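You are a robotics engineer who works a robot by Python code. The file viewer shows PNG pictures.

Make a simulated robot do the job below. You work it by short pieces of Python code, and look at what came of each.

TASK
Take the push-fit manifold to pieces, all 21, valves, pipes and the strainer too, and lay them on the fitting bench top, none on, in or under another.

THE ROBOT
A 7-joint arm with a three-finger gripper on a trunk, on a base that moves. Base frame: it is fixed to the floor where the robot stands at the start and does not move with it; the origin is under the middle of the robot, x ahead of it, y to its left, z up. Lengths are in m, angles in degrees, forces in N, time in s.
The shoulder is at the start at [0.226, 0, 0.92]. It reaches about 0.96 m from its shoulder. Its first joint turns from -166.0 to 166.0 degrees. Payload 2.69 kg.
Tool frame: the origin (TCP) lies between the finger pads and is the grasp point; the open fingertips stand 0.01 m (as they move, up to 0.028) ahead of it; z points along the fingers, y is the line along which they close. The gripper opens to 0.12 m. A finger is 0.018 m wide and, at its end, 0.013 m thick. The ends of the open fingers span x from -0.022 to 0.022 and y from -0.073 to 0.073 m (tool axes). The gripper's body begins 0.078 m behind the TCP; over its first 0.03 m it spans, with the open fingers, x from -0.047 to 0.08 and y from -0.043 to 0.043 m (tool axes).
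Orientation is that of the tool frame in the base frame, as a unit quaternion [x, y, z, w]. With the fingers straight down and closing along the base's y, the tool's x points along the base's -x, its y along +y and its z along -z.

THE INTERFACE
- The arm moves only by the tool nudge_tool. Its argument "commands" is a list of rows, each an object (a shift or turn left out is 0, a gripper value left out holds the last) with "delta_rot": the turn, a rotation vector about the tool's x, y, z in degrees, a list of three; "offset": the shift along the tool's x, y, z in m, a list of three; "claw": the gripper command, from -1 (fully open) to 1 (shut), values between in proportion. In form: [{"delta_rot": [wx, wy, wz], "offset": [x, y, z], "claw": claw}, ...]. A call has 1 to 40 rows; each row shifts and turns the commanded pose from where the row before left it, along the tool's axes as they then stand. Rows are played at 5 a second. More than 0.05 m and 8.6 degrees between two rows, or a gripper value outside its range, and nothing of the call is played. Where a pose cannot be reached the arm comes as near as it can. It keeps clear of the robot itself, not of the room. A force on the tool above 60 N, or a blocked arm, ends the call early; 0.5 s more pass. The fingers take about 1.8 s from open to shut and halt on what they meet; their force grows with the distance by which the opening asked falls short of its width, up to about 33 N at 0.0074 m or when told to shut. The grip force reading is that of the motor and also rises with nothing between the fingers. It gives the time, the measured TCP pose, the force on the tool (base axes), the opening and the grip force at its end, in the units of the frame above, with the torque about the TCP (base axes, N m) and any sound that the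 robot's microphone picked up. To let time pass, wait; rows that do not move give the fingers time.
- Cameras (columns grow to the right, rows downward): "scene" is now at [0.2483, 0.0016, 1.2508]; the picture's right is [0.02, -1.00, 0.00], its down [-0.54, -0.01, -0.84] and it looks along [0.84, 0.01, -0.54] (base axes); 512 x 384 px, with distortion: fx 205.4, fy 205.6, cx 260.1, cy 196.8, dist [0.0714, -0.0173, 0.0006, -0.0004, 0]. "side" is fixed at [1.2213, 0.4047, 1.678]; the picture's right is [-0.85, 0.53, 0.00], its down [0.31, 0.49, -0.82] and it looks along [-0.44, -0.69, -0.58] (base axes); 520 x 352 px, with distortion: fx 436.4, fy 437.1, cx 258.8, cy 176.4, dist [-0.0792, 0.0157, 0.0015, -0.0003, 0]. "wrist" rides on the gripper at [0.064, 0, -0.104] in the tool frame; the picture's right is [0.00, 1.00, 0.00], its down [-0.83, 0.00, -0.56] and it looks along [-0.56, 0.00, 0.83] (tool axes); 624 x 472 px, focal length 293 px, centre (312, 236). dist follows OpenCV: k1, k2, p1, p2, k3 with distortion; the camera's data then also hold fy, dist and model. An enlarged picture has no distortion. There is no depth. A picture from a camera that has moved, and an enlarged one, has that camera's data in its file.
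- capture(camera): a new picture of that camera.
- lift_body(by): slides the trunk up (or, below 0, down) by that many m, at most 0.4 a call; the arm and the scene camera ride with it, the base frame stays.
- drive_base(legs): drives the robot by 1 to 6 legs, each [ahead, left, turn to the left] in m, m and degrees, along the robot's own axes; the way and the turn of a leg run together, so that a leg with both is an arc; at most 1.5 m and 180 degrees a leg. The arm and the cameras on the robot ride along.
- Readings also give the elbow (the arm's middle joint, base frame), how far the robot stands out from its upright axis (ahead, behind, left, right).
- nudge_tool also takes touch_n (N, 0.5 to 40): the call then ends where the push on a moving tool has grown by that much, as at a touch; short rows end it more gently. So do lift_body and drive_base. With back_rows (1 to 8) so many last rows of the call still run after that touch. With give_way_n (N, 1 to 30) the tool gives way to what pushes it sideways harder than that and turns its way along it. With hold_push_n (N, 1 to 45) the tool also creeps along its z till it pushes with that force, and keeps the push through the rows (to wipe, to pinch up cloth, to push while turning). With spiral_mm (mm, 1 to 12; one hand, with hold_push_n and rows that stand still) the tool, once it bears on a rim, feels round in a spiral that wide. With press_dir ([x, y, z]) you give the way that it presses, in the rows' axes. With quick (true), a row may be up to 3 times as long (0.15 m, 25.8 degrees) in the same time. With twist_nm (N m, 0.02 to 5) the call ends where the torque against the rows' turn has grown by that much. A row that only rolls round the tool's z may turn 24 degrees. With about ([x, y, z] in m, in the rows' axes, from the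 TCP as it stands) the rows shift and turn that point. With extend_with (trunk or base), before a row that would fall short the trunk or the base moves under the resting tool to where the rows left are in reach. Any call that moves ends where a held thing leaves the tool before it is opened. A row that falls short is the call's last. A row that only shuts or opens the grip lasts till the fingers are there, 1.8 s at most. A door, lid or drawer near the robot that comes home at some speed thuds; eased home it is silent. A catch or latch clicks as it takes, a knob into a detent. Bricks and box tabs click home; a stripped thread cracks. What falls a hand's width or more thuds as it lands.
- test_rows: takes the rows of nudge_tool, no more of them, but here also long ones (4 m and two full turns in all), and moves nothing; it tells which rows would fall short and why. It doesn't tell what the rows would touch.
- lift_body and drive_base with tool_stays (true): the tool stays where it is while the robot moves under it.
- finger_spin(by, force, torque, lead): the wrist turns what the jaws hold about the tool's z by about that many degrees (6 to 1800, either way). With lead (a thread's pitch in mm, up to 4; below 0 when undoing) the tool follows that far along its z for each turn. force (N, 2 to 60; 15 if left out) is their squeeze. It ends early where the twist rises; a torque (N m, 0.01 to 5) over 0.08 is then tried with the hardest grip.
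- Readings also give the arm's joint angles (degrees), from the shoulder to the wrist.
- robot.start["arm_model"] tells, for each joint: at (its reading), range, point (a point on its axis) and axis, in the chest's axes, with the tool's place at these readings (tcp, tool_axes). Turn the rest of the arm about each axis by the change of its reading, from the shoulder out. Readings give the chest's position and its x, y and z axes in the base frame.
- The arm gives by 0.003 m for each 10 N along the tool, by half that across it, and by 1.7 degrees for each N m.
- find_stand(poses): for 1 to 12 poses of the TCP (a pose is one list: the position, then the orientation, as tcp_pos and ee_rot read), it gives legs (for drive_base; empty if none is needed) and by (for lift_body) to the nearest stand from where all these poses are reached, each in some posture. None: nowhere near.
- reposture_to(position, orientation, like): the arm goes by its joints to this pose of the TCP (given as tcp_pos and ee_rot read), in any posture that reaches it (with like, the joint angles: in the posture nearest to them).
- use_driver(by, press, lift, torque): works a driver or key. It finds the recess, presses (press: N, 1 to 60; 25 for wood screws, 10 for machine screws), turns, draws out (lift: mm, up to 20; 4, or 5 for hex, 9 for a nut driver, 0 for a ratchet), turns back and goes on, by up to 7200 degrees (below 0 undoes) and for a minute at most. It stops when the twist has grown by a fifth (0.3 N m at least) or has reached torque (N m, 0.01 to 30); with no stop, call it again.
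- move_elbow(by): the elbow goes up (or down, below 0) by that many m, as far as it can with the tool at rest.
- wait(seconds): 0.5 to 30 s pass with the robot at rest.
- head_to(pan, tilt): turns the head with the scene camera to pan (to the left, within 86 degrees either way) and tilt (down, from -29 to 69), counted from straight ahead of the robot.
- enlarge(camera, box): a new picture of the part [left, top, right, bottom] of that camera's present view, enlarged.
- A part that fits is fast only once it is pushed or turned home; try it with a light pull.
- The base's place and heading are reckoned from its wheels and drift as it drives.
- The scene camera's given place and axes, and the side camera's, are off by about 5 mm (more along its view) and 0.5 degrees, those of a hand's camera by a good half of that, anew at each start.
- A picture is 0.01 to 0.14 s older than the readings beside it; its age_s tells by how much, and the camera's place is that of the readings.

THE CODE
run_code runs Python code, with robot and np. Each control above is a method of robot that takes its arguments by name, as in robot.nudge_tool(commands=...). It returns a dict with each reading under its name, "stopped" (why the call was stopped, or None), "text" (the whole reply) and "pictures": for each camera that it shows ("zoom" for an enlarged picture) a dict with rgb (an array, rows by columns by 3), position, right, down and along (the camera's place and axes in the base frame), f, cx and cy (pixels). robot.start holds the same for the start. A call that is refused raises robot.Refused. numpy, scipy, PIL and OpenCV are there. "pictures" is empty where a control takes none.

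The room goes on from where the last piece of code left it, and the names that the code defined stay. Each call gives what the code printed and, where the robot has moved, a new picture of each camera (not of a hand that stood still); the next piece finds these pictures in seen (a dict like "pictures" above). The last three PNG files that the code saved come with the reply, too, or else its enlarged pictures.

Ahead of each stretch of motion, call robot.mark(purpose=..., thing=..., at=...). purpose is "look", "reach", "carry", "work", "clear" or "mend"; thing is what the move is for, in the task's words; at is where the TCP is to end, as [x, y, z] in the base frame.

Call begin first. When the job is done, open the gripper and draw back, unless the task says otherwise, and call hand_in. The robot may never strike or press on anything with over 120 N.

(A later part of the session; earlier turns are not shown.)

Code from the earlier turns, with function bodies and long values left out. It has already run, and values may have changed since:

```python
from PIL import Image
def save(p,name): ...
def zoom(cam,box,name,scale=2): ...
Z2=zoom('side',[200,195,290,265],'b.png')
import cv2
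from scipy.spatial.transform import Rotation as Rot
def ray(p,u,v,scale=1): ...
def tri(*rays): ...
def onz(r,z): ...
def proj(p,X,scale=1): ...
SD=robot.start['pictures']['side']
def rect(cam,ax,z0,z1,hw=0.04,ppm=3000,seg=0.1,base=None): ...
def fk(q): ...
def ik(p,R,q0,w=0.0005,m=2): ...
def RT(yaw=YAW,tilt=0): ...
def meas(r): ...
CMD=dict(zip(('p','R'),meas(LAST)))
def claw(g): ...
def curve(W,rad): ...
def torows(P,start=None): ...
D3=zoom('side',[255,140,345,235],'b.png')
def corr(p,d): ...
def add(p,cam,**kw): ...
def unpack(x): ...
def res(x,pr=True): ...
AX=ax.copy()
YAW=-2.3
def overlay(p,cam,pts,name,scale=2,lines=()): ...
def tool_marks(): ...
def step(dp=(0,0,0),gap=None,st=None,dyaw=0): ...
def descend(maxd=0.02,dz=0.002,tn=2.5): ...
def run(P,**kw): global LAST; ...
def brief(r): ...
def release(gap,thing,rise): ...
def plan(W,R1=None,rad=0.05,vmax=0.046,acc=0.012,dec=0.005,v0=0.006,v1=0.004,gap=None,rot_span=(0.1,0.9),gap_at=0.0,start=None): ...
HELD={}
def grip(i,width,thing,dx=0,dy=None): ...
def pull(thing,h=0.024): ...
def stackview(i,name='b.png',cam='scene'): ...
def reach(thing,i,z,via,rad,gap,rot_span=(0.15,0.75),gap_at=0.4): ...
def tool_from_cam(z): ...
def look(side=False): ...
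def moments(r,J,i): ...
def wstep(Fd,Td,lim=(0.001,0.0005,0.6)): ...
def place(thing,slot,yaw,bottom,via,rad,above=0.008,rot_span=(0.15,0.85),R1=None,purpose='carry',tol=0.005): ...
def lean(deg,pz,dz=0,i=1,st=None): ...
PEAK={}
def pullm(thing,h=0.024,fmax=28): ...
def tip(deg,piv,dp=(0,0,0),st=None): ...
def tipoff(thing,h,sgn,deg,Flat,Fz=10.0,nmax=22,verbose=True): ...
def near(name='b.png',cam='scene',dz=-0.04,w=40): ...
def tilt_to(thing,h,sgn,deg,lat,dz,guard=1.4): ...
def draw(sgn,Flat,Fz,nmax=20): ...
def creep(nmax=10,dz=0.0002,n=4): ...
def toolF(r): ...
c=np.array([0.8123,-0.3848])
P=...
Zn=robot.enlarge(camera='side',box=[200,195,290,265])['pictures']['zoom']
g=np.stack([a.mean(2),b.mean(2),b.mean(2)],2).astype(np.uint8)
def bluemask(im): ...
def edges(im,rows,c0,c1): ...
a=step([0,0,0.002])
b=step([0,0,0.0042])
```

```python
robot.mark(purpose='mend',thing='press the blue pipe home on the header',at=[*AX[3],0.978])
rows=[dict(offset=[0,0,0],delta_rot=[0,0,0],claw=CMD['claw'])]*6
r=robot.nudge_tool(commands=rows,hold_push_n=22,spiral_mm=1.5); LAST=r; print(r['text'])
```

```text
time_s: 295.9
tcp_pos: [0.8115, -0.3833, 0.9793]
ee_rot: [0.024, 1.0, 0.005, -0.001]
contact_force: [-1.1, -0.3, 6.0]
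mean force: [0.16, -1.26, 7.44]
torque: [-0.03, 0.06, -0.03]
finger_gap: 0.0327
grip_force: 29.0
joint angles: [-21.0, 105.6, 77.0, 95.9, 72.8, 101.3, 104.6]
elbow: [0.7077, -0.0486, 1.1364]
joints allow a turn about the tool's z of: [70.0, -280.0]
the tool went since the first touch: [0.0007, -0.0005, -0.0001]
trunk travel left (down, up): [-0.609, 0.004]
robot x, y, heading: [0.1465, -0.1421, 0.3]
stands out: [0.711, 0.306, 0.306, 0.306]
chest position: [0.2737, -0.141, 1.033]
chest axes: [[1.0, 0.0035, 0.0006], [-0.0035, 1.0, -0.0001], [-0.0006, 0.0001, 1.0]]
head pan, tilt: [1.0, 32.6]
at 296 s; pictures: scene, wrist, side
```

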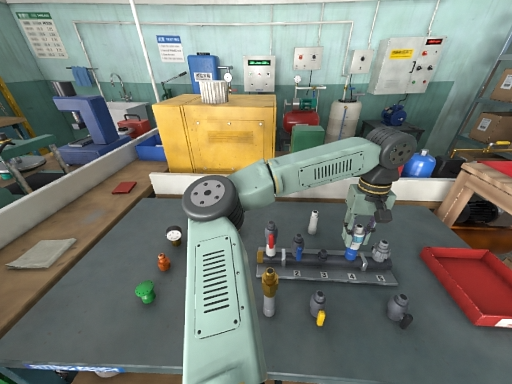

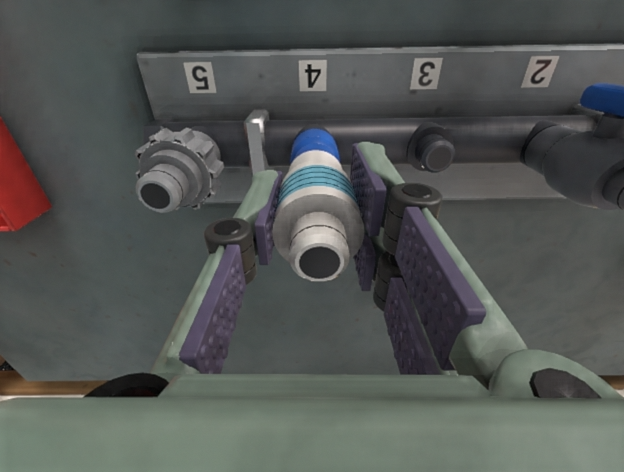

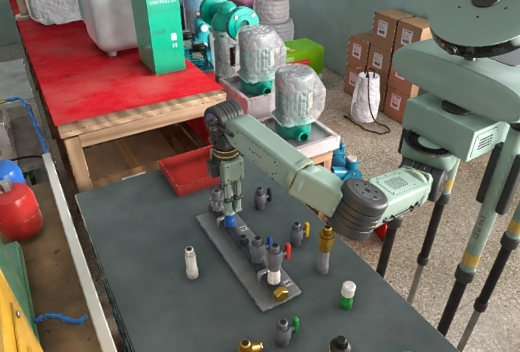

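```python
m,Rm=meas(LAST); CMD['p']=m+np.array([0.0007,-0.001,-0.0015]); CMD['R']=Rm
robot.mark(purpose='mend',thing='let the flow meter and blue pipe settle on the spigot',at=[*AX[3],0.980])
a=dict(p=np.array([0.8122,-0.3838,0.9800]),R=RT(YAW),claw=claw(0.046))
r=run([a,a,a,a])
z=zoom('scene',[330,215,385,268],'b.png')
```

```text
t 296.7 tcp [ 0.8129 -0.3831  0.9763] d(mm) [ 0.7  0.7 -3.7] drot [-0.35 -0.22  0.47] F [0.1, 0.7, 0.4] T [0.01, 0.02, 0.0] gap 0.0466 grip 0.0 q7 103.6 elbow [0.7085, -0.0449, 1.1366] 
    ['mean force: [0.06, 0.09, 0.06]']
at 297 s; pictures: scene, wrist, side, b.png
```

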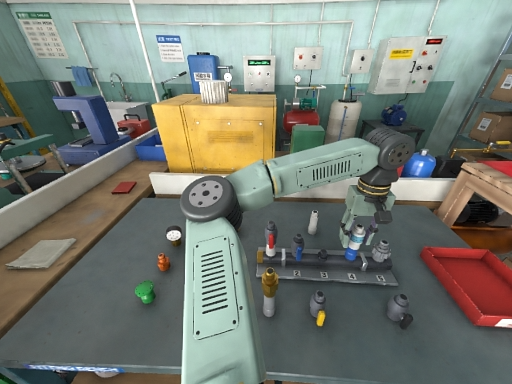

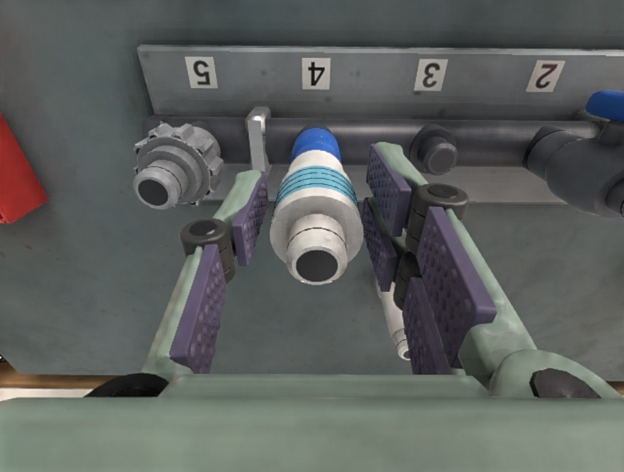

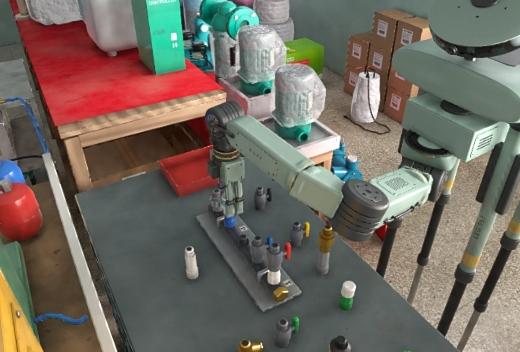

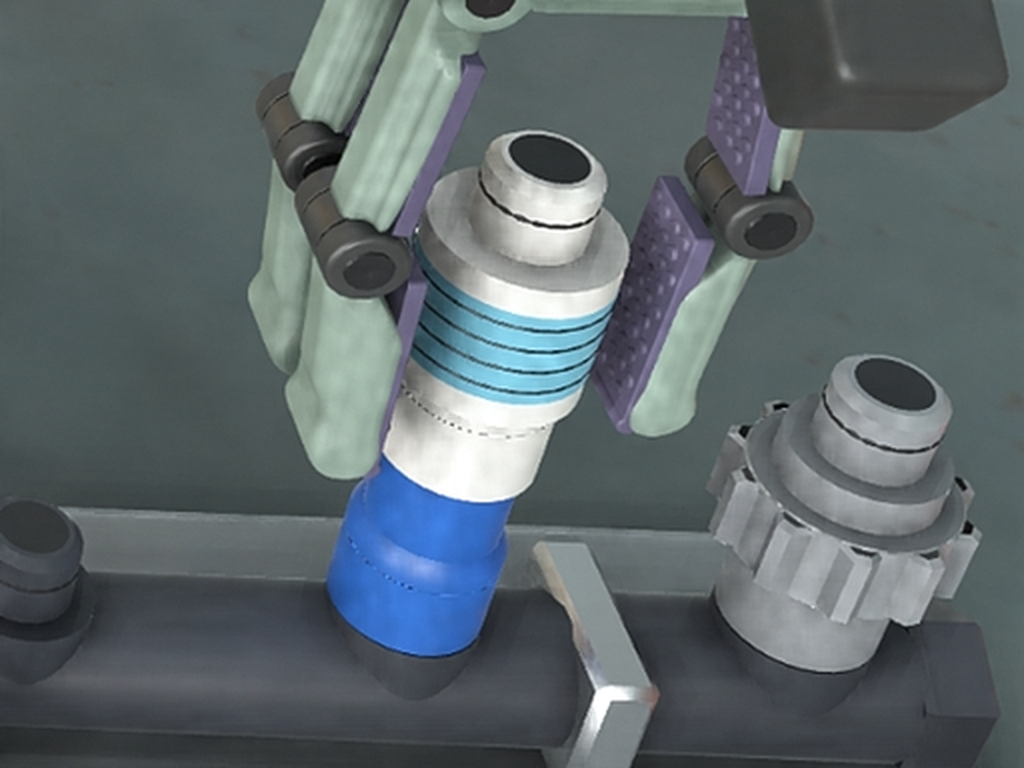

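```python
import inspect
print(LAST['text'])
z=zoom('scene',[180,130,420,310],'a.png',scale=2)
z=zoom('side',[130,40,450,260],'b.png',scale=2)
Image.fromarray(robot.capture(camera='wrist')['pictures']['wrist']['rgb']).save('c.png')
```

```text
time_s: 296.7
tcp_pos: [0.8129, -0.3831, 0.9763]
ee_rot: [0.016, 1.0, -0.003, 0.002]
contact_force: [0.1, 0.7, 0.4]
mean force: [0.06, 0.09, 0.06]
torque: [0.01, 0.02, 0.0]
finger_gap: 0.0466
grip_force: 0.0
joint angles: [-21.7, 105.3, 76.8, 96.8, 73.2, 100.4, 103.6]
elbow: [0.7085, -0.0449, 1.1366]
joints allow a turn about the tool's z of: [70.0, -280.0]
trunk travel left (down, up): [-0.609, 0.004]
robot x, y, heading: [0.1465, -0.1422, 0.3]
stands out: [0.711, 0.306, 0.306, 0.306]
chest position: [0.2742, -0.141, 1.0329]
chest axes: [[1.0, 0.0035, -0.0001], [-0.0035, 1.0, 0.0], [0.0001, 0.0, 1.0]]
head pan, tilt: [1.0, 32.6]
at 297 s; pictures: a.png, b.png, c.png
```

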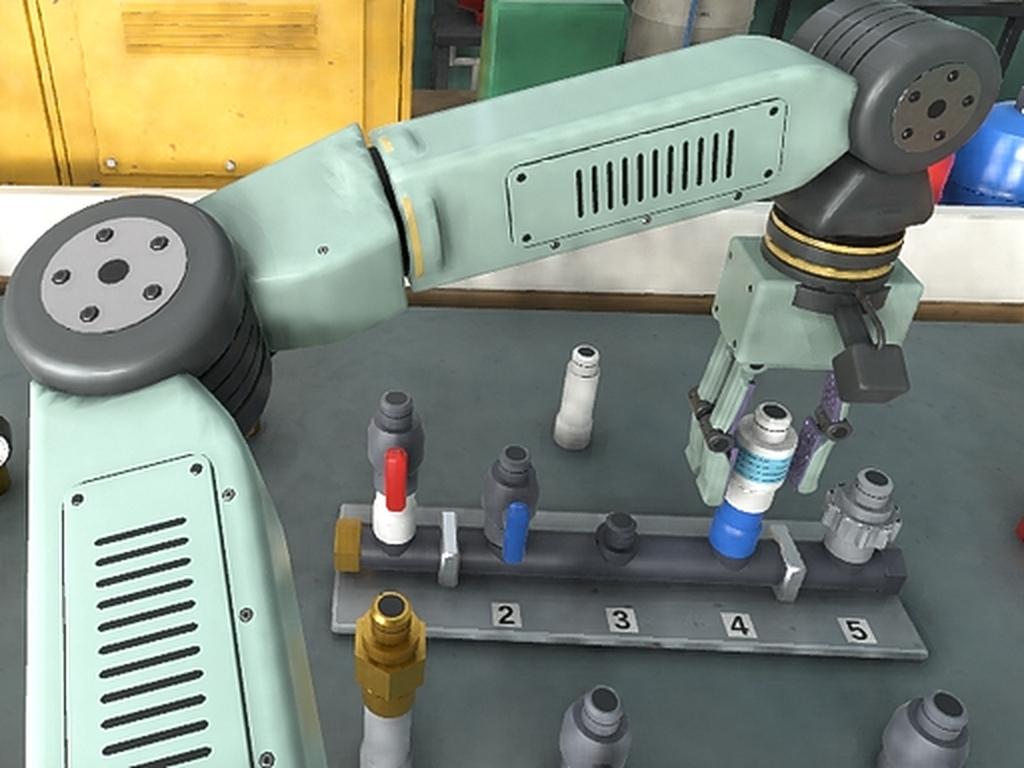

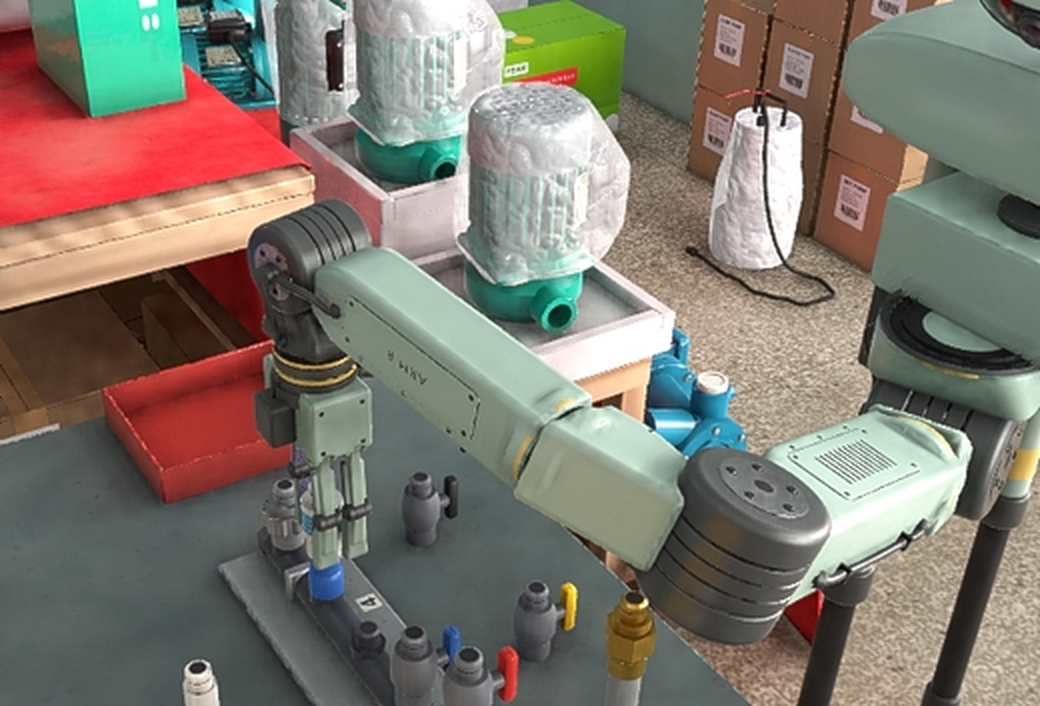

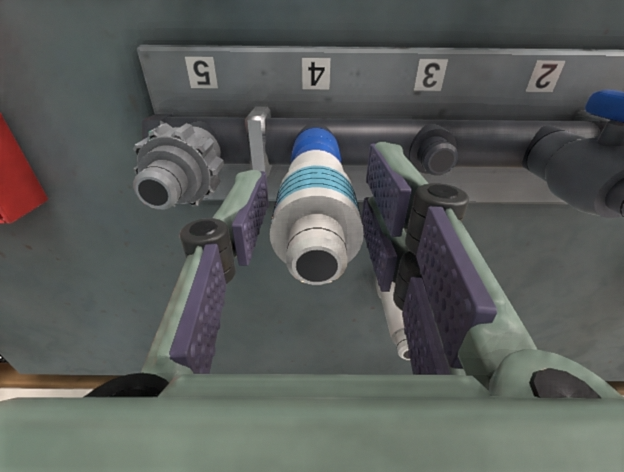

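```python
print(PEAK, HELD)
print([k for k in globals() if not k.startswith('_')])
z=zoom('scene',[330,215,400,280],'a.png',scale=2)
z=zoom('side',[265,165,325,225],'b.png',scale=2)
z=zoom('wrist',[200,90,430,300],'c.png',scale=2)
```

```text
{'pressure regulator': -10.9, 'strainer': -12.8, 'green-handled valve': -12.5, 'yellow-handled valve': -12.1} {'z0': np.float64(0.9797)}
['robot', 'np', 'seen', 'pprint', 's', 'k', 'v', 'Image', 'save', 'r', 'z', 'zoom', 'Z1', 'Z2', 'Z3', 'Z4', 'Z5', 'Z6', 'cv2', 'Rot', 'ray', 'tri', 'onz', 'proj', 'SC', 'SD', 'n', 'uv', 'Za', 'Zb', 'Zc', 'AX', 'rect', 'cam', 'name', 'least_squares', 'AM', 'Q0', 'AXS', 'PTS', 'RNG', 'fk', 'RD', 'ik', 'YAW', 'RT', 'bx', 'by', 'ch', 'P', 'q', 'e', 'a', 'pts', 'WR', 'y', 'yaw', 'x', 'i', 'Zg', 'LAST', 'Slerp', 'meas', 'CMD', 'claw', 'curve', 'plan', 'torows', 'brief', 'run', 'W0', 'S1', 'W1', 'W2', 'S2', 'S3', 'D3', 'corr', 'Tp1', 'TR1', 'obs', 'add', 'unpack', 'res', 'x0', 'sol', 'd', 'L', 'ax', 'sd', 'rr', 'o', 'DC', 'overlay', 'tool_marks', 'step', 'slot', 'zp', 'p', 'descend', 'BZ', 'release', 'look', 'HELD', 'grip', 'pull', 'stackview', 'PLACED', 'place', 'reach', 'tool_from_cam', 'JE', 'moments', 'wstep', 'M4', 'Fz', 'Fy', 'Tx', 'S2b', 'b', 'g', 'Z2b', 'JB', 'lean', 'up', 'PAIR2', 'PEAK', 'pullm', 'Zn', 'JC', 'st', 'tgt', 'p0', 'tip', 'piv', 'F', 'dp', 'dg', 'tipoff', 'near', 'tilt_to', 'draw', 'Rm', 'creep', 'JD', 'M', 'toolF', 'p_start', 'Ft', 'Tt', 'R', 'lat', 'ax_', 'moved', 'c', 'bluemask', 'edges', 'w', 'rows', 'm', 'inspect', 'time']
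at 297 s; pictures: a.png, b.png, c.png
```

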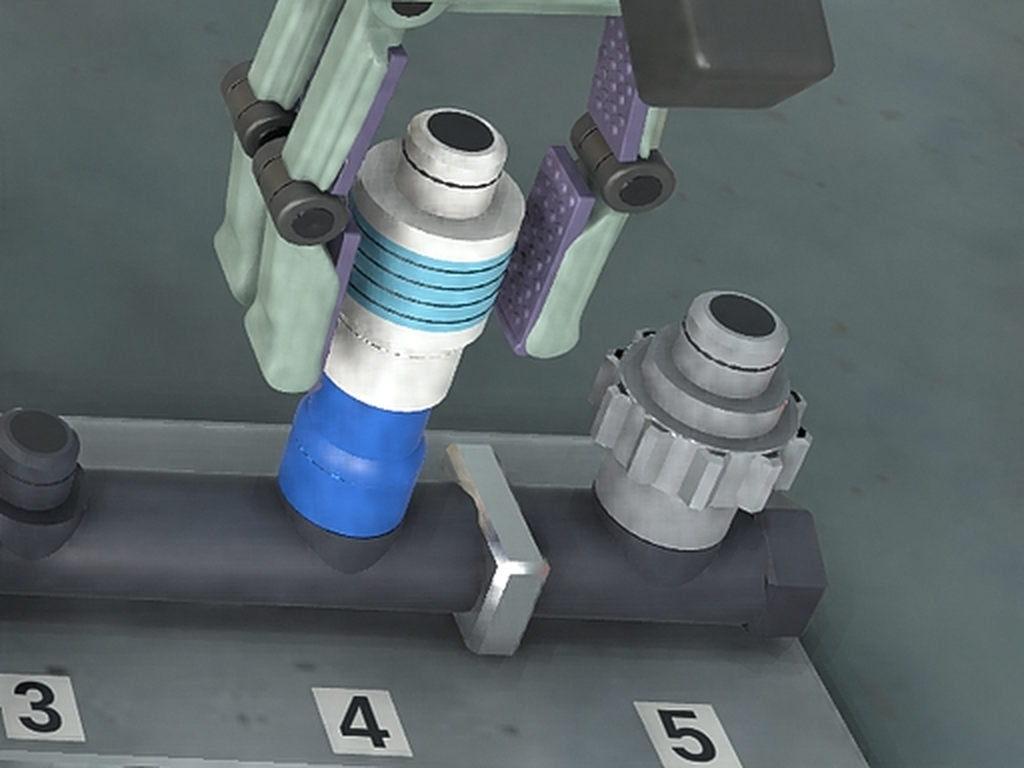

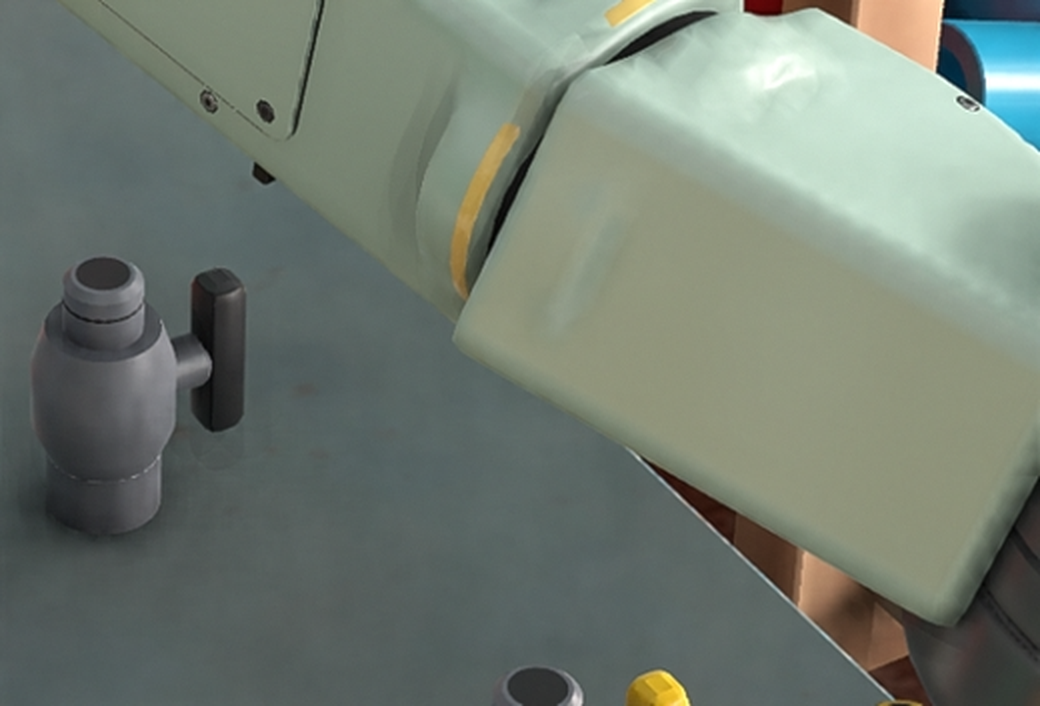

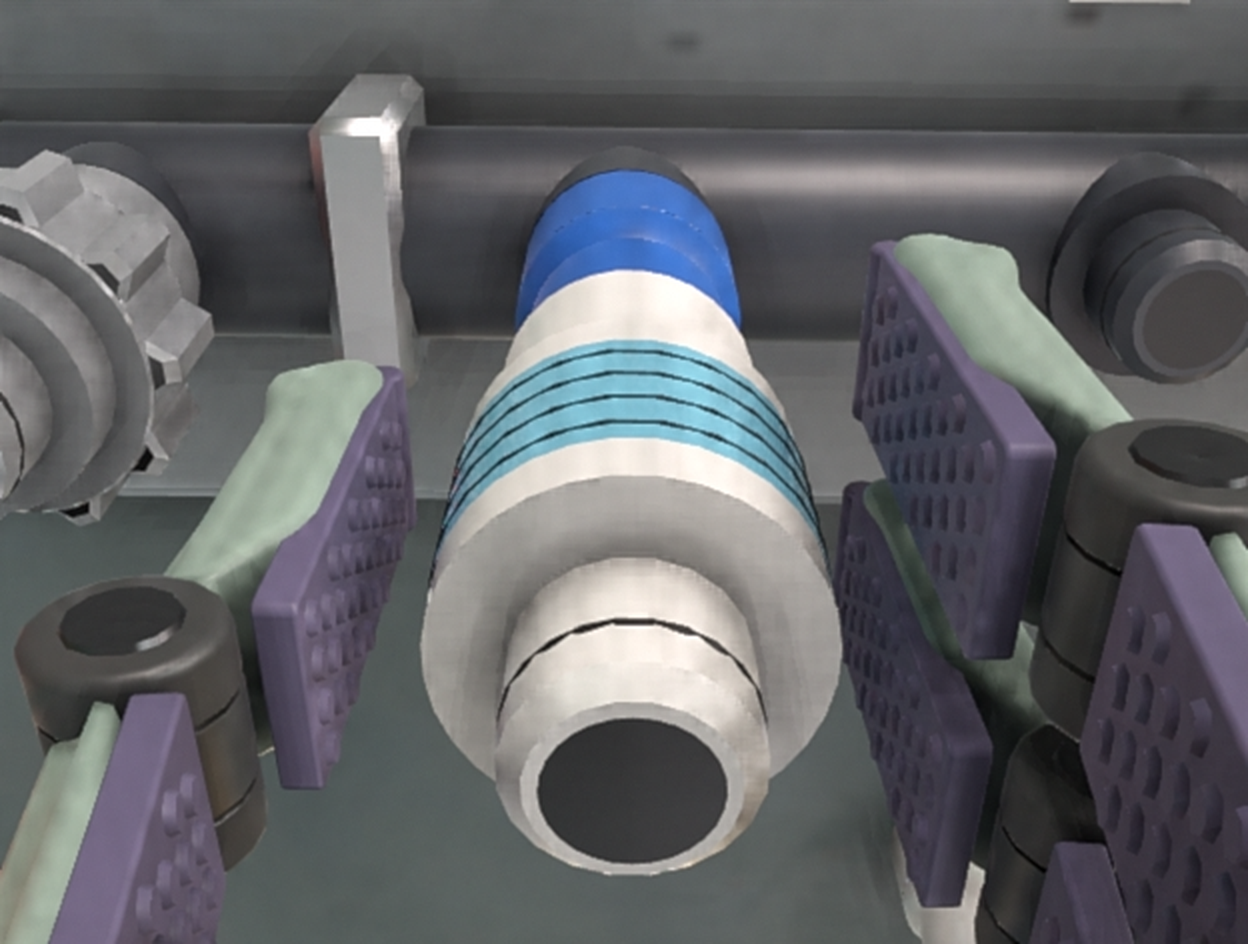

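```python
p,R=meas(LAST); CMD['p']=p.copy(); CMD['R']=R.copy()
robot.mark(purpose='mend',thing='press the blue pipe home under the flow meter',at=list(p+[0,0,-0.003]))
a=step(gap=0.024); r=run([a,a,a]); HELD['z0']=meas(r)[0][2]
P=[step([0,0,-0.001*(k+1)]) for k in range(9)]
r=run(P,touch_n=22)
```

```text
t 298.1 tcp [ 0.8128 -0.3831  0.9765] d(mm) [-0.1  0.   0.2] drot [0. 0. 0.] F [-0.2, 0.3, 0.3] T [0.0, 0.02, -0.02] gap 0.033 grip 32.1 q7 103.6 elbow [0.7085, -0.0449, 1.1366] 
    ['mean force: [0.1, 0.08, 0.15]']
t 300.1 tcp [ 0.8117 -0.3818  0.9763] d(mm) [-1.2  1.3  9. ] drot [-0.12 -0.46 -0.11] F [2.4, -0.6, 17.2] T [0.04, -0.05, -0.02] gap 0.033 grip 31.5 q7 103.5 elbow [0.7064, -0.0427, 1.134]
at 300 s; pictures: scene, wrist, side
```

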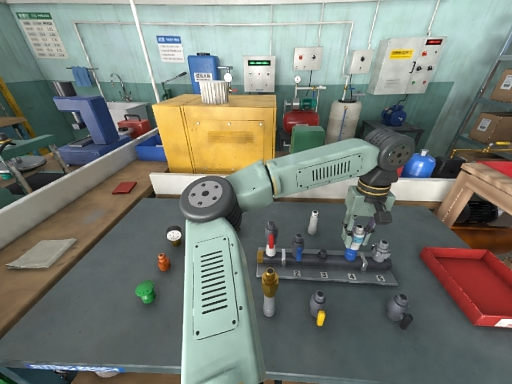

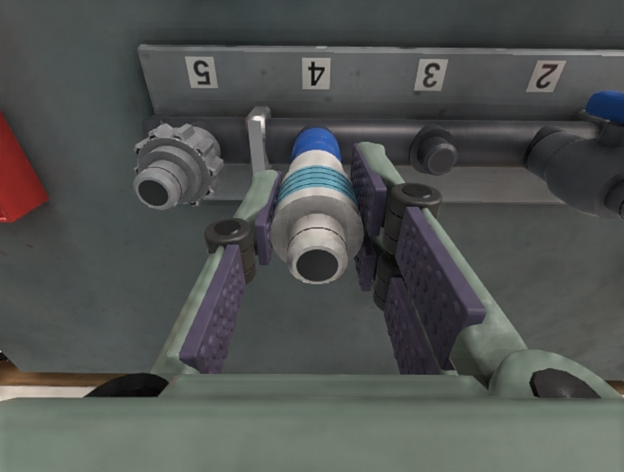

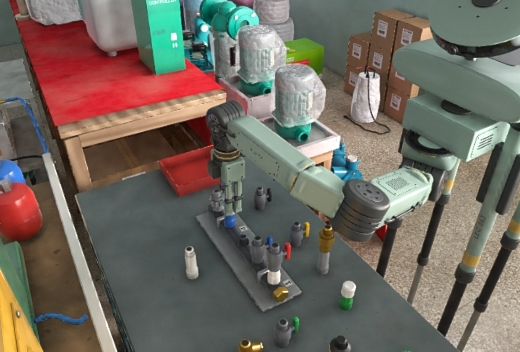

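```python
P=[step([0.0002*(k+1),-0.0001*(k+1),-0.0017*(k+1)]) for k in range(4)]
r=run(P); print(r['text'])
```

```text
t 301.0 tcp [ 0.8118 -0.3819  0.9762] d(mm) [-1.9  1.6 15.7] drot [-0.01 -0.34 -0.11] F [0.8, 1.4, 32.5] T [0.13, 0.07, 0.01] gap 0.033 grip 31.8 q7 103.6 elbow [0.7081, -0.044, 1.1322] 
time_s: 301.0
tcp_pos: [0.8118, -0.3819, 0.9762]
ee_rot: [0.017, 1.0, -0.003, 0.005]
contact_force: [0.8, 1.4, 32.5]
torque: [0.13, 0.07, 0.01]
finger_gap: 0.033
grip_force: 31.8
joint angles: [-21.7, 105.1, 76.9, 96.9, 73.5, 100.2, 103.6]
elbow: [0.7081, -0.044, 1.1322]
joints allow a turn about the tool's z of: [70.0, -280.0]
trunk travel left (down, up): [-0.609, 0.004]
robot x, y, heading: [0.1465, -0.1421, 0.3]
stands out: [0.71, 0.306, 0.306, 0.306]
chest position: [0.2724, -0.1413, 1.0333]
chest axes: [[1.0, 0.0036, 0.0023], [-0.0036, 1.0, -0.0009], [-0.0023, 0.0009, 1.0]]
head pan, tilt: [1.0, 32.6]
at 301 s; pictures: scene, wrist, side
```

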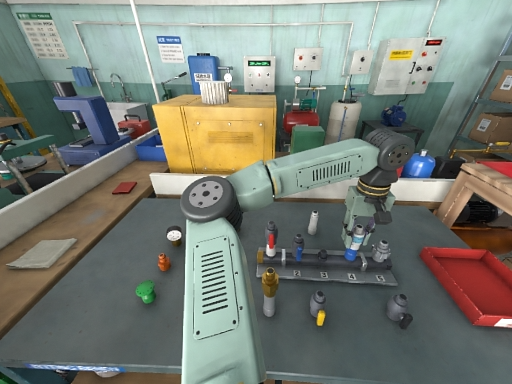

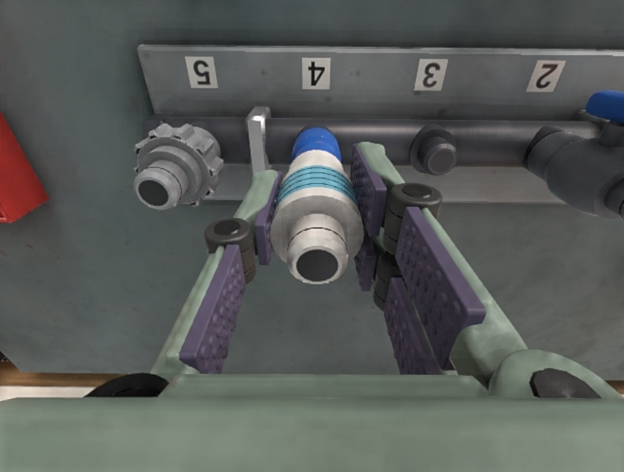

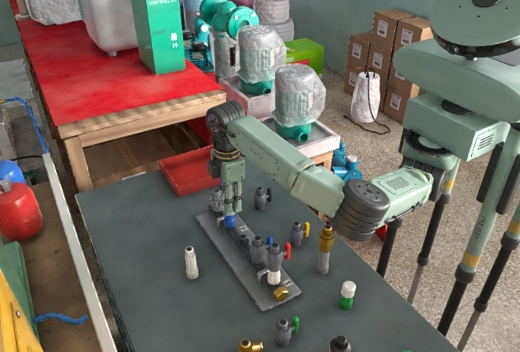

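```python
robot.mark(purpose='work',thing='try the flow meter with a light pull',at=[0.8125,-0.3831,0.981])
tgt=np.array([0.8129,-0.3831,0.9763+0.004])
d=tgt-CMD['p']
r=run([step(d*u) for u in (0.3,0.6,0.8,0.92,1.0)])
```

```text
t 302.3 tcp [ 0.8138 -0.3833  0.9811] d(mm) [ 0.9 -0.2  0.8] drot [-0.11  0.12 -0.  ] F [-1.5, -1.3, -0.9] T [-0.11, 0.09, -0.01] gap 0.033 grip 31.5 q7 103.8 elbow [0.7045, -0.0431, 1.1361]
at 302 s; pictures: scene, wrist, side
```

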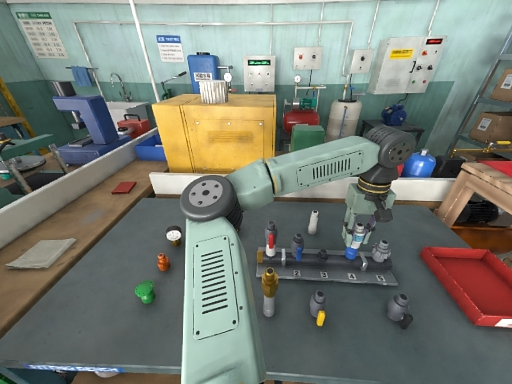

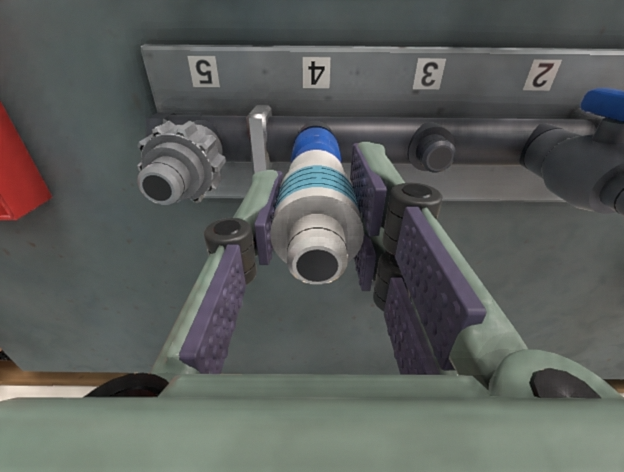

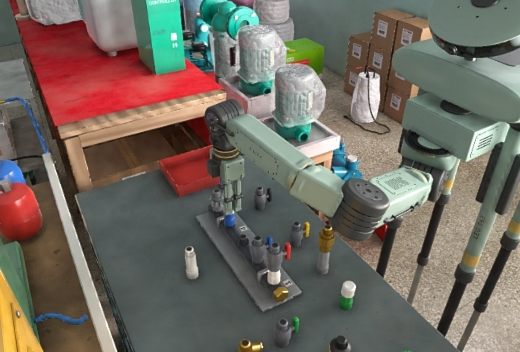

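```python
robot.mark(purpose='reach',thing='flow meter (lower grip)',at=[0.8128,-0.3831,0.9645])
Rv=RT(YAW)
a=dict(p=np.array([0.8124,-0.3830,0.9775]),R=CMD['R'],claw=CMD['claw'])
b=dict(p=np.array([0.8124,-0.3830,0.9760]),R=CMD['R'],claw=CMD['claw'])
c=step(gap=0.043,st=b)
d=[dict(p=np.array([0.8126,-0.3830,z]),R=CMD['R'],claw=c['claw']) for z in (0.973,0.968,0.9650,0.9640)]
e=step(gap=0.020,st=d[-1])
r=run([a,b,c]+d+[e,e,e]); HELD['z0']=meas(r)[0][2]
z=zoom('scene',[330,215,400,280],'a.png',scale=2)
```

```text
t 305.4 tcp [ 0.8119 -0.3819  0.9662] d(mm) [-0.7  1.1  2.2] drot [-0.12 -0.11 -0.11] F [-0.3, 0.7, 0.6] T [0.03, 0.02, -0.04] gap 0.0324 grip 32.5 q7 103.5 elbow [0.7106, -0.0435, 1.1313] 
    ['mean force: [-0.03, -0.05, -0.32]']
at 305 s; pictures: scene, wrist, side, a.png
```

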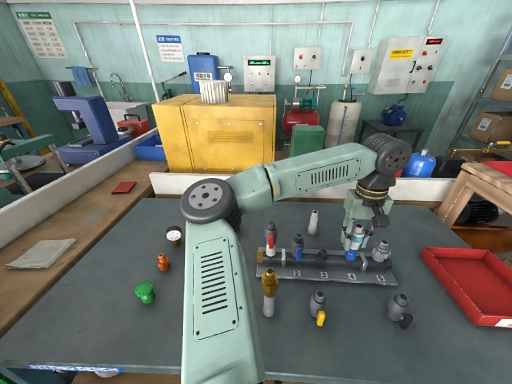

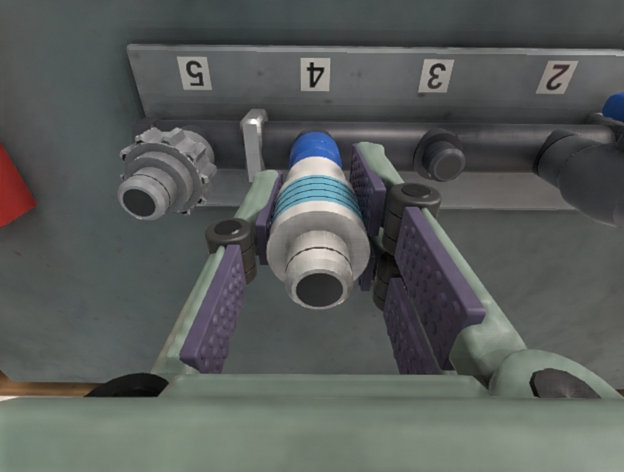

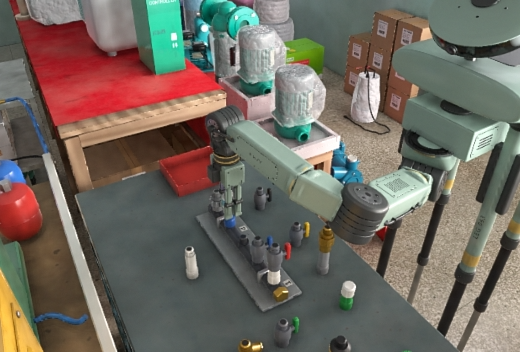

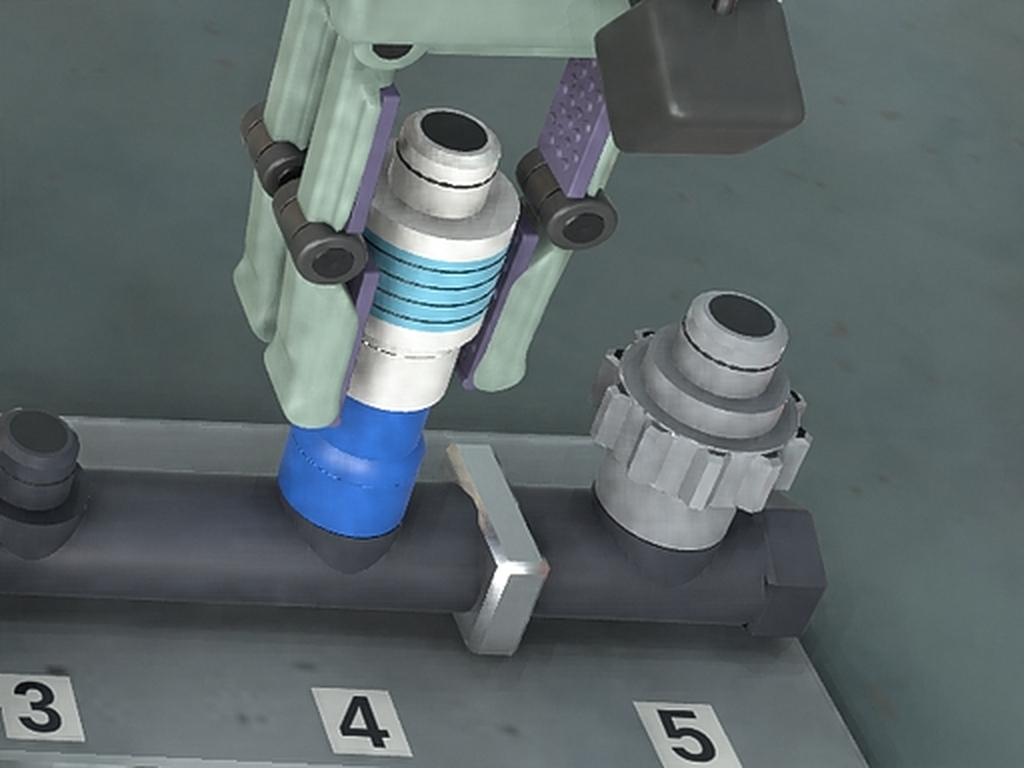

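```python
p,R=meas(LAST); CMD['p']=p.copy(); CMD['R']=R.copy(); P_ref=p.copy(); R_ref=R.copy()
def rep(r):
    p,R=meas(r); print(r['time_s'],np.round((p-P_ref)*1e3,1),'cmd',np.round((CMD['p']-P_ref)*1e3,1),'tilt',round(-np.degrees(Rot.from_matrix(R@R_ref.T).as_rotvec()[0]),1),round(-np.degrees(Rot.from_matrix(CMD['R']@R_ref.T).as_rotvec()[0]),1),'F',r['contact_force'],'T',r['torque'],'gap',r['finger_gap'],[l for l in r['text'].split('\n') if 'heard' in l],r['stopped'] or '')
def go(P,**kw):
    global LAST
    r=robot.nudge_tool(commands=torows(P),**kw); CMD.update(P[-1]); LAST=r; rep(r); return r
robot.mark(purpose='work',thing='brace the blue pipe on its spigot and pull the flow meter off it',at=list(p+[0,0,0.012]))
for k in range(7):
    m,_=meas(LAST); F=LAST['contact_force']
    dy=np.clip(-0.0008+0.6*(P_ref[1]-m[1]),-0.002,0.0)
    r=go([tip(1.3,CMD['p'],[np.clip(F[0]*0.0001,-.0004,.0004),dy,np.clip(F[2]*0.0002,-.0005,.0005)])])
    if r['stopped'] or r['contact_force'][1]>26 or 'heard' in r['text']: break
z=zoom('scene',[330,215,400,280],'a.png',scale=2)
```

```text
306.1 [ 0.1 -0.1  0.1] cmd [-0.  -0.8  0.1] tilt 0.5 1.3 F [-0.2, 2.7, 0.3] T [0.23, 0.01, 0.01] gap 0.0324 [] 
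306.6 [0.5 0.4 0.7] cmd [-0.  -1.5  0.2] tilt 1.4 2.6 F [1.4, 5.9, 1.3] T [0.37, -0.06, -0.01] gap 0.0324 [] 
307.1 [0.3 0.7 0.9] cmd [ 0.1 -2.6  0.4] tilt 2.1 3.9 F [0.8, 10.1, 2.3] T [0.73, -0.02, -0.03] gap 0.0324 [] 
307.6 [-0.8  1.7 -0.5] cmd [ 0.2 -3.8  0.9] tilt 3.4 5.2 F [-1.2, 12.5, 0.9] T [0.82, 0.08, -0.02] gap 0.0324 [] 
308.2 [-0.4  1.3 -0.4] cmd [ 0.  -5.6  1.1] tilt 3.8 6.5 F [-1.1, 16.0, -0.1] T [1.1, 0.15, -0.01] gap 0.0324 [] 
308.5 [ 1.2  0.8 -0.4] cmd [-0.1 -7.2  1.1] tilt 4.7 7.8 F [-2.2, 18.3, 2.3] T [1.27, 0.11, -0.04] gap 0.0326 [] 
309.3 [ 1.4 -2.4 -0.6] cmd [-0.3 -8.5  1.5] tilt 5.7 9.1 F [-1.6, 20.2, 1.0] T [1.38, 0.14, 0.02] gap 0.0334 []
at 309 s; pictures: scene, wrist, side, a.png
```

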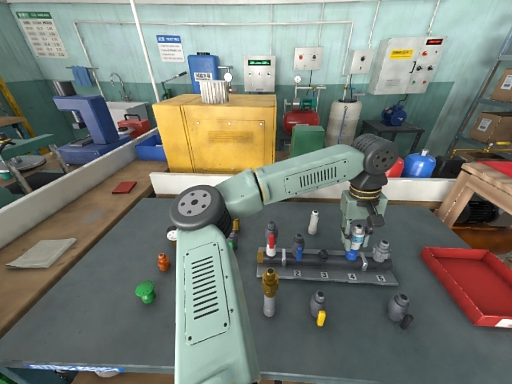

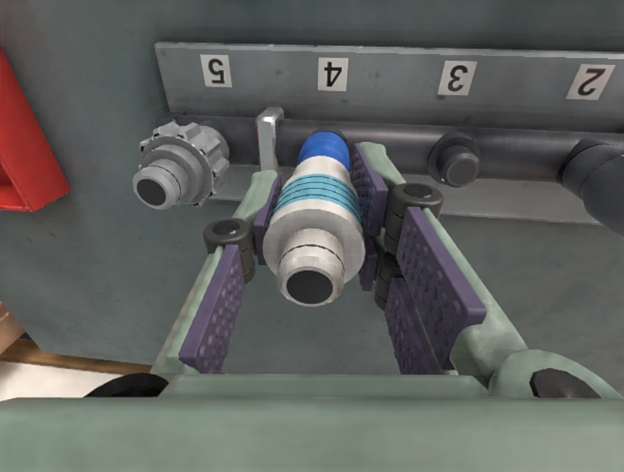

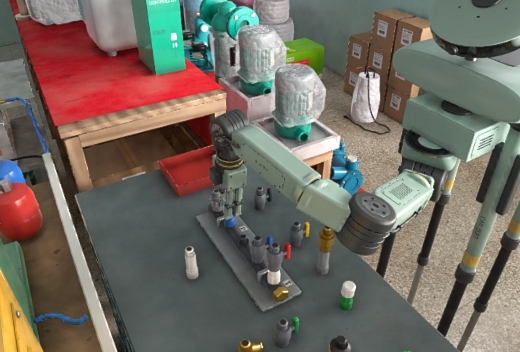

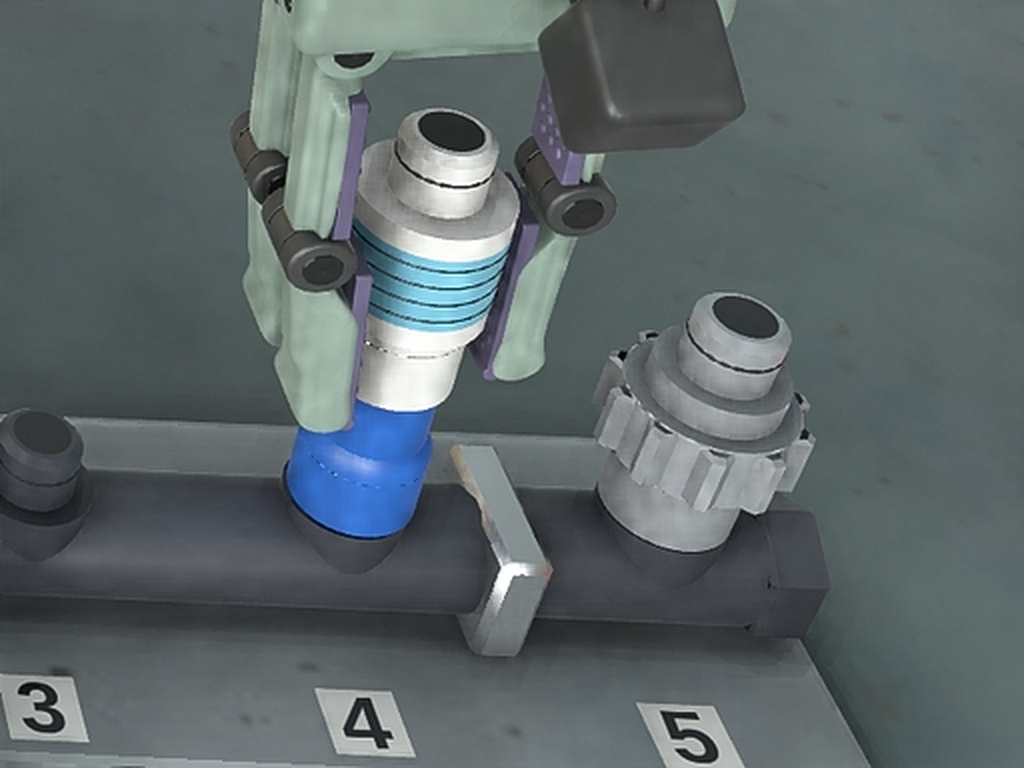

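```python
print(LAST['elbow'])
for k in range(7):
    m,_=meas(LAST); F=LAST['contact_force']
    dy=np.clip(-0.0008+0.3*(P_ref[1]-m[1]),-0.002,0.0)
    r=go([tip(1.4,CMD['p'],[np.clip(F[0]*0.0001,-.0004,.0004),dy,np.clip(F[2]*0.0002,-.0005,.0005)])])
    if r['stopped'] or r['contact_force'][1]>27 or 'heard' in r['text']: break
print(LAST['elbow'])
z=zoom('scene',[330,215,400,280],'a.png',scale=2)
```

```text
[0.7054, -0.0241, 1.1149]
309.7 [0.9 0.2 1. ] cmd [-0.4 -8.6  1.7] tilt 7.0 10.5 F [-1.0, 20.8, 1.2] T [1.49, 0.03, -0.04] gap 0.0341 [] 
310.1 [0.9 0.5 1.3] cmd [-0.5 -9.4  2. ] tilt 8.1 11.9 F [-1.2, 23.1, -1.7] T [1.63, 0.07, -0.01] gap 0.0342 [] 
310.5 [1.4 1.9 1.2] cmd [ -0.7 -10.4   1.6] tilt 9.3 13.3 F [-0.4, 24.9, 0.7] T [1.8, 0.06, -0.03] gap 0.035 [] 
311.2 [ 0.5 -0.4  1.9] cmd [ -0.7 -11.7   1.8] tilt 10.5 14.7 F [-0.7, 26.4, 1.0] T [1.86, -0.01, -0.03] gap 0.0353 [] 
311.7 [ 0.9 -0.9  2. ] cmd [ -0.8 -12.4   2. ] tilt 11.7 16.1 F [-1.4, 27.4, 2.0] T [1.97, 0.11, -0.04] gap 0.0353 [] 
[0.7052, -0.0034, 1.0993]
at 312 s; pictures: scene, wrist, side, a.png
```

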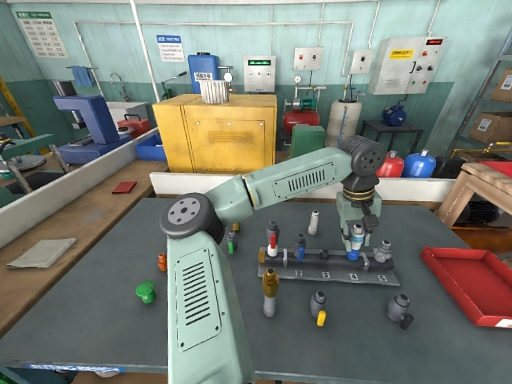

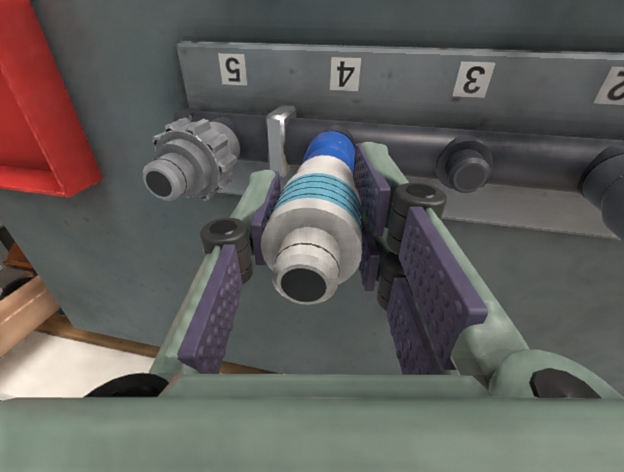

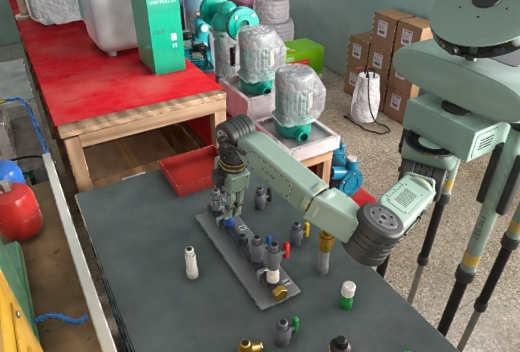

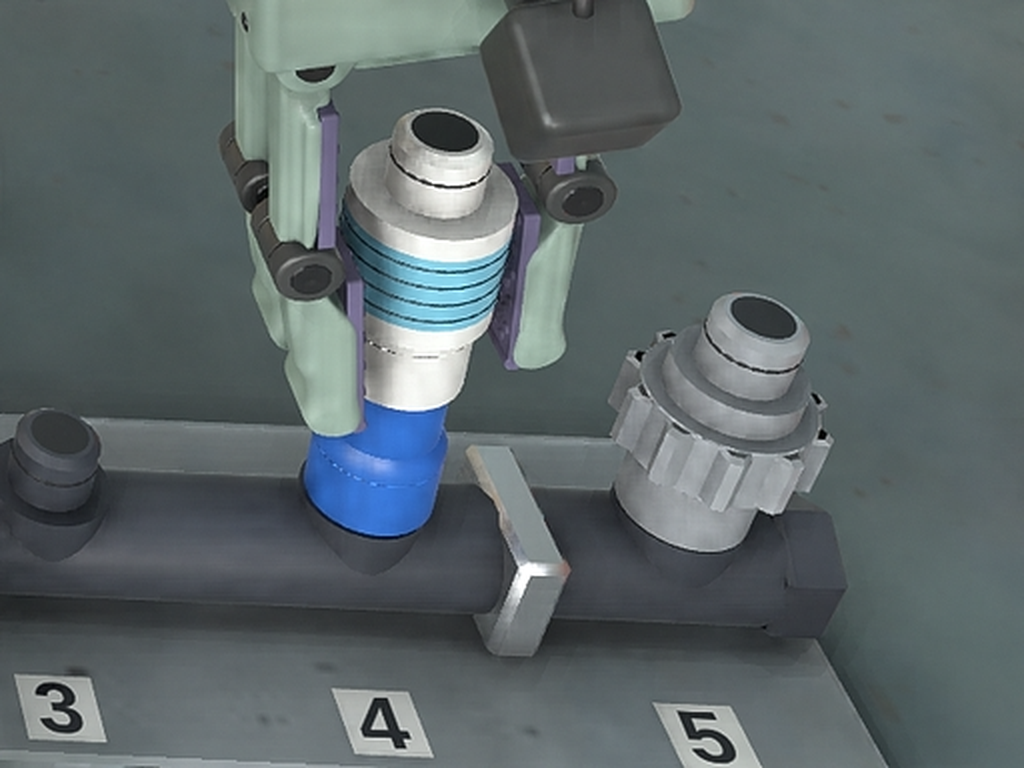

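```python
print([l for l in LAST['text'].split('\n') if l.startswith(('robot x','chest'))])
now=robot.capture(camera='side')['pictures']['side']['rgb'].astype(np.float32)
old=D3['rgb'].astype(np.float32) if D3['rgb'].shape==now.shape else SD['rgb'].astype(np.float32)
def shift(a,b,box):
    l,t,r_,bb=box
    A=cv2.cvtColor(a[t:bb,l:r_],cv2.COLOR_RGB2GRAY); B=cv2.cvtColor(b[t:bb,l:r_],cv2.COLOR_RGB2GRAY)
    w=np.eye(2,3,dtype=np.float32); cc,w=cv2.findTransformECC(A,B,w,cv2.MOTION_TRANSLATION); return round(cc,3),w[:,2]
print('plate end',shift(old,now,[256,286,306,316]))
print('tray',shift(old,now,[155,150,200,200]))
im=np.hstack([old[270:325,240:320],now[270:325,240:320]]).astype(np.uint8)
Image.fromarray(im).resize((1280,440),Image.BICUBIC).save('a.png')
```

```text
['robot x, y, heading: [0.1465, -0.1421, 0.3]', 'chest position: [0.2736, -0.1396, 1.0317]', 'chest axes: [[1.0, 0.0038, 0.0001], [-0.0038, 1.0, -0.0021], [-0.0001, 0.0021, 1.0]]']
plate end (0.963, array([-0.8602, -1.2143], dtype=float32))
tray (0.952, array([-0.0058,  0.0355], dtype=float32))
at 312 s; pictures: a.png
```

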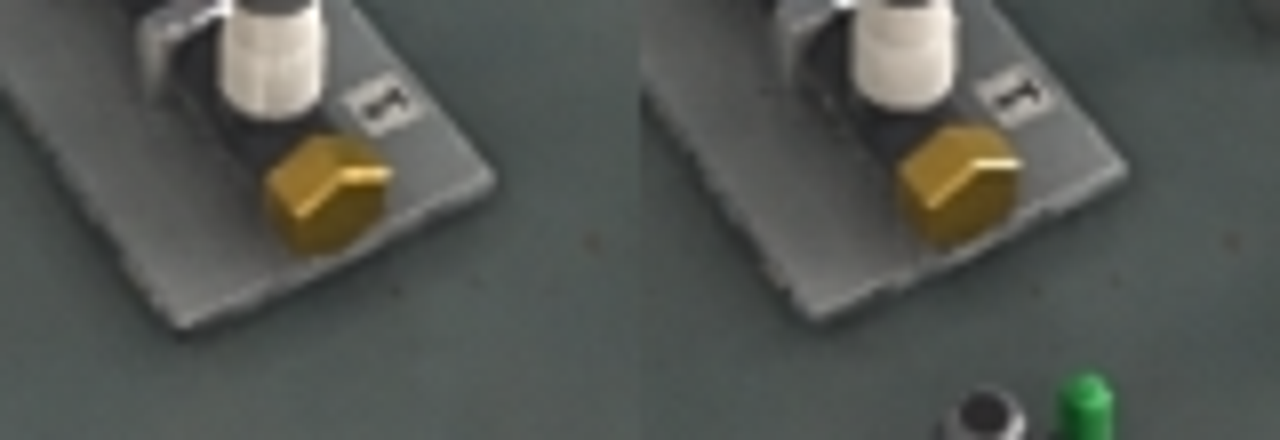

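```python
z_start=meas(LAST)[0][2]
for k in range(8):
    m,_=meas(LAST); F=LAST['contact_force']
    r=go([step([np.clip(F[0]*0.0001,-.0004,.0004),-0.0003,0.0020 if k<2 else 0.0012])])
    if r['stopped'] or 'heard' in r['text'] or meas(r)[0][2]-z_start>0.005: break
z=zoom('scene',[330,215,400,280],'a.png',scale=2)
```

```text
312.4 [-0.4 -3.7  3. ] cmd [ -0.9 -12.7   4. ] tilt 12.6 16.1 F [0.0, 20.4, -1.5] T [1.45, 0.01, -0.02] gap 0.0348 [] 
312.8 [-0.1 -3.8  3.1] cmd [ -0.9 -13.    6. ] tilt 12.9 16.1 F [0.1, 21.6, -6.4] T [1.52, -0.05, -0.03] gap 0.0348 [] 
313.1 [-0.3 -4.   3.2] cmd [ -0.9 -13.3   7.2] tilt 12.5 16.1 F [-0.4, 21.4, -5.8] T [1.56, -0.03, -0.06] gap 0.0348 [] 
313.7 [ 1.3 -6.9  2.8] cmd [ -0.9 -13.6   8.4] tilt 13.1 16.1 F [-0.8, 17.9, -6.1] T [1.29, -0.04, -0.07] gap 0.0348 [] 
314.1 [ 0.7 -6.8  4.4] cmd [ -1.  -13.9   9.6] tilt 13.1 16.1 F [1.5, 18.1, -7.7] T [1.29, -0.07, -0.01] gap 0.0348 [] 
314.5 [ 0.7 -6.9  4.9] cmd [ -0.9 -14.2  10.8] tilt 13.1 16.1 F [1.0, 19.3, -8.6] T [1.46, -0.1, 0.06] gap 0.0348 [] 
314.8 [ 1.1 -7.4  6. ] cmd [ -0.8 -14.5  12. ] tilt 12.9 16.1 F [0.8, 18.3, -9.7] T [1.35, -0.07, -0.03] gap 0.0348 [] 
315.4 [ 1.1 -6.8  8.1] cmd [ -0.7 -14.8  13.2] tilt 13.0 16.1 F [1.2, 18.9, -9.4] T [1.31, -0.06, -0.01] gap 0.0348 []
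at 315 s; pictures: scene, wrist, side, a.png
```

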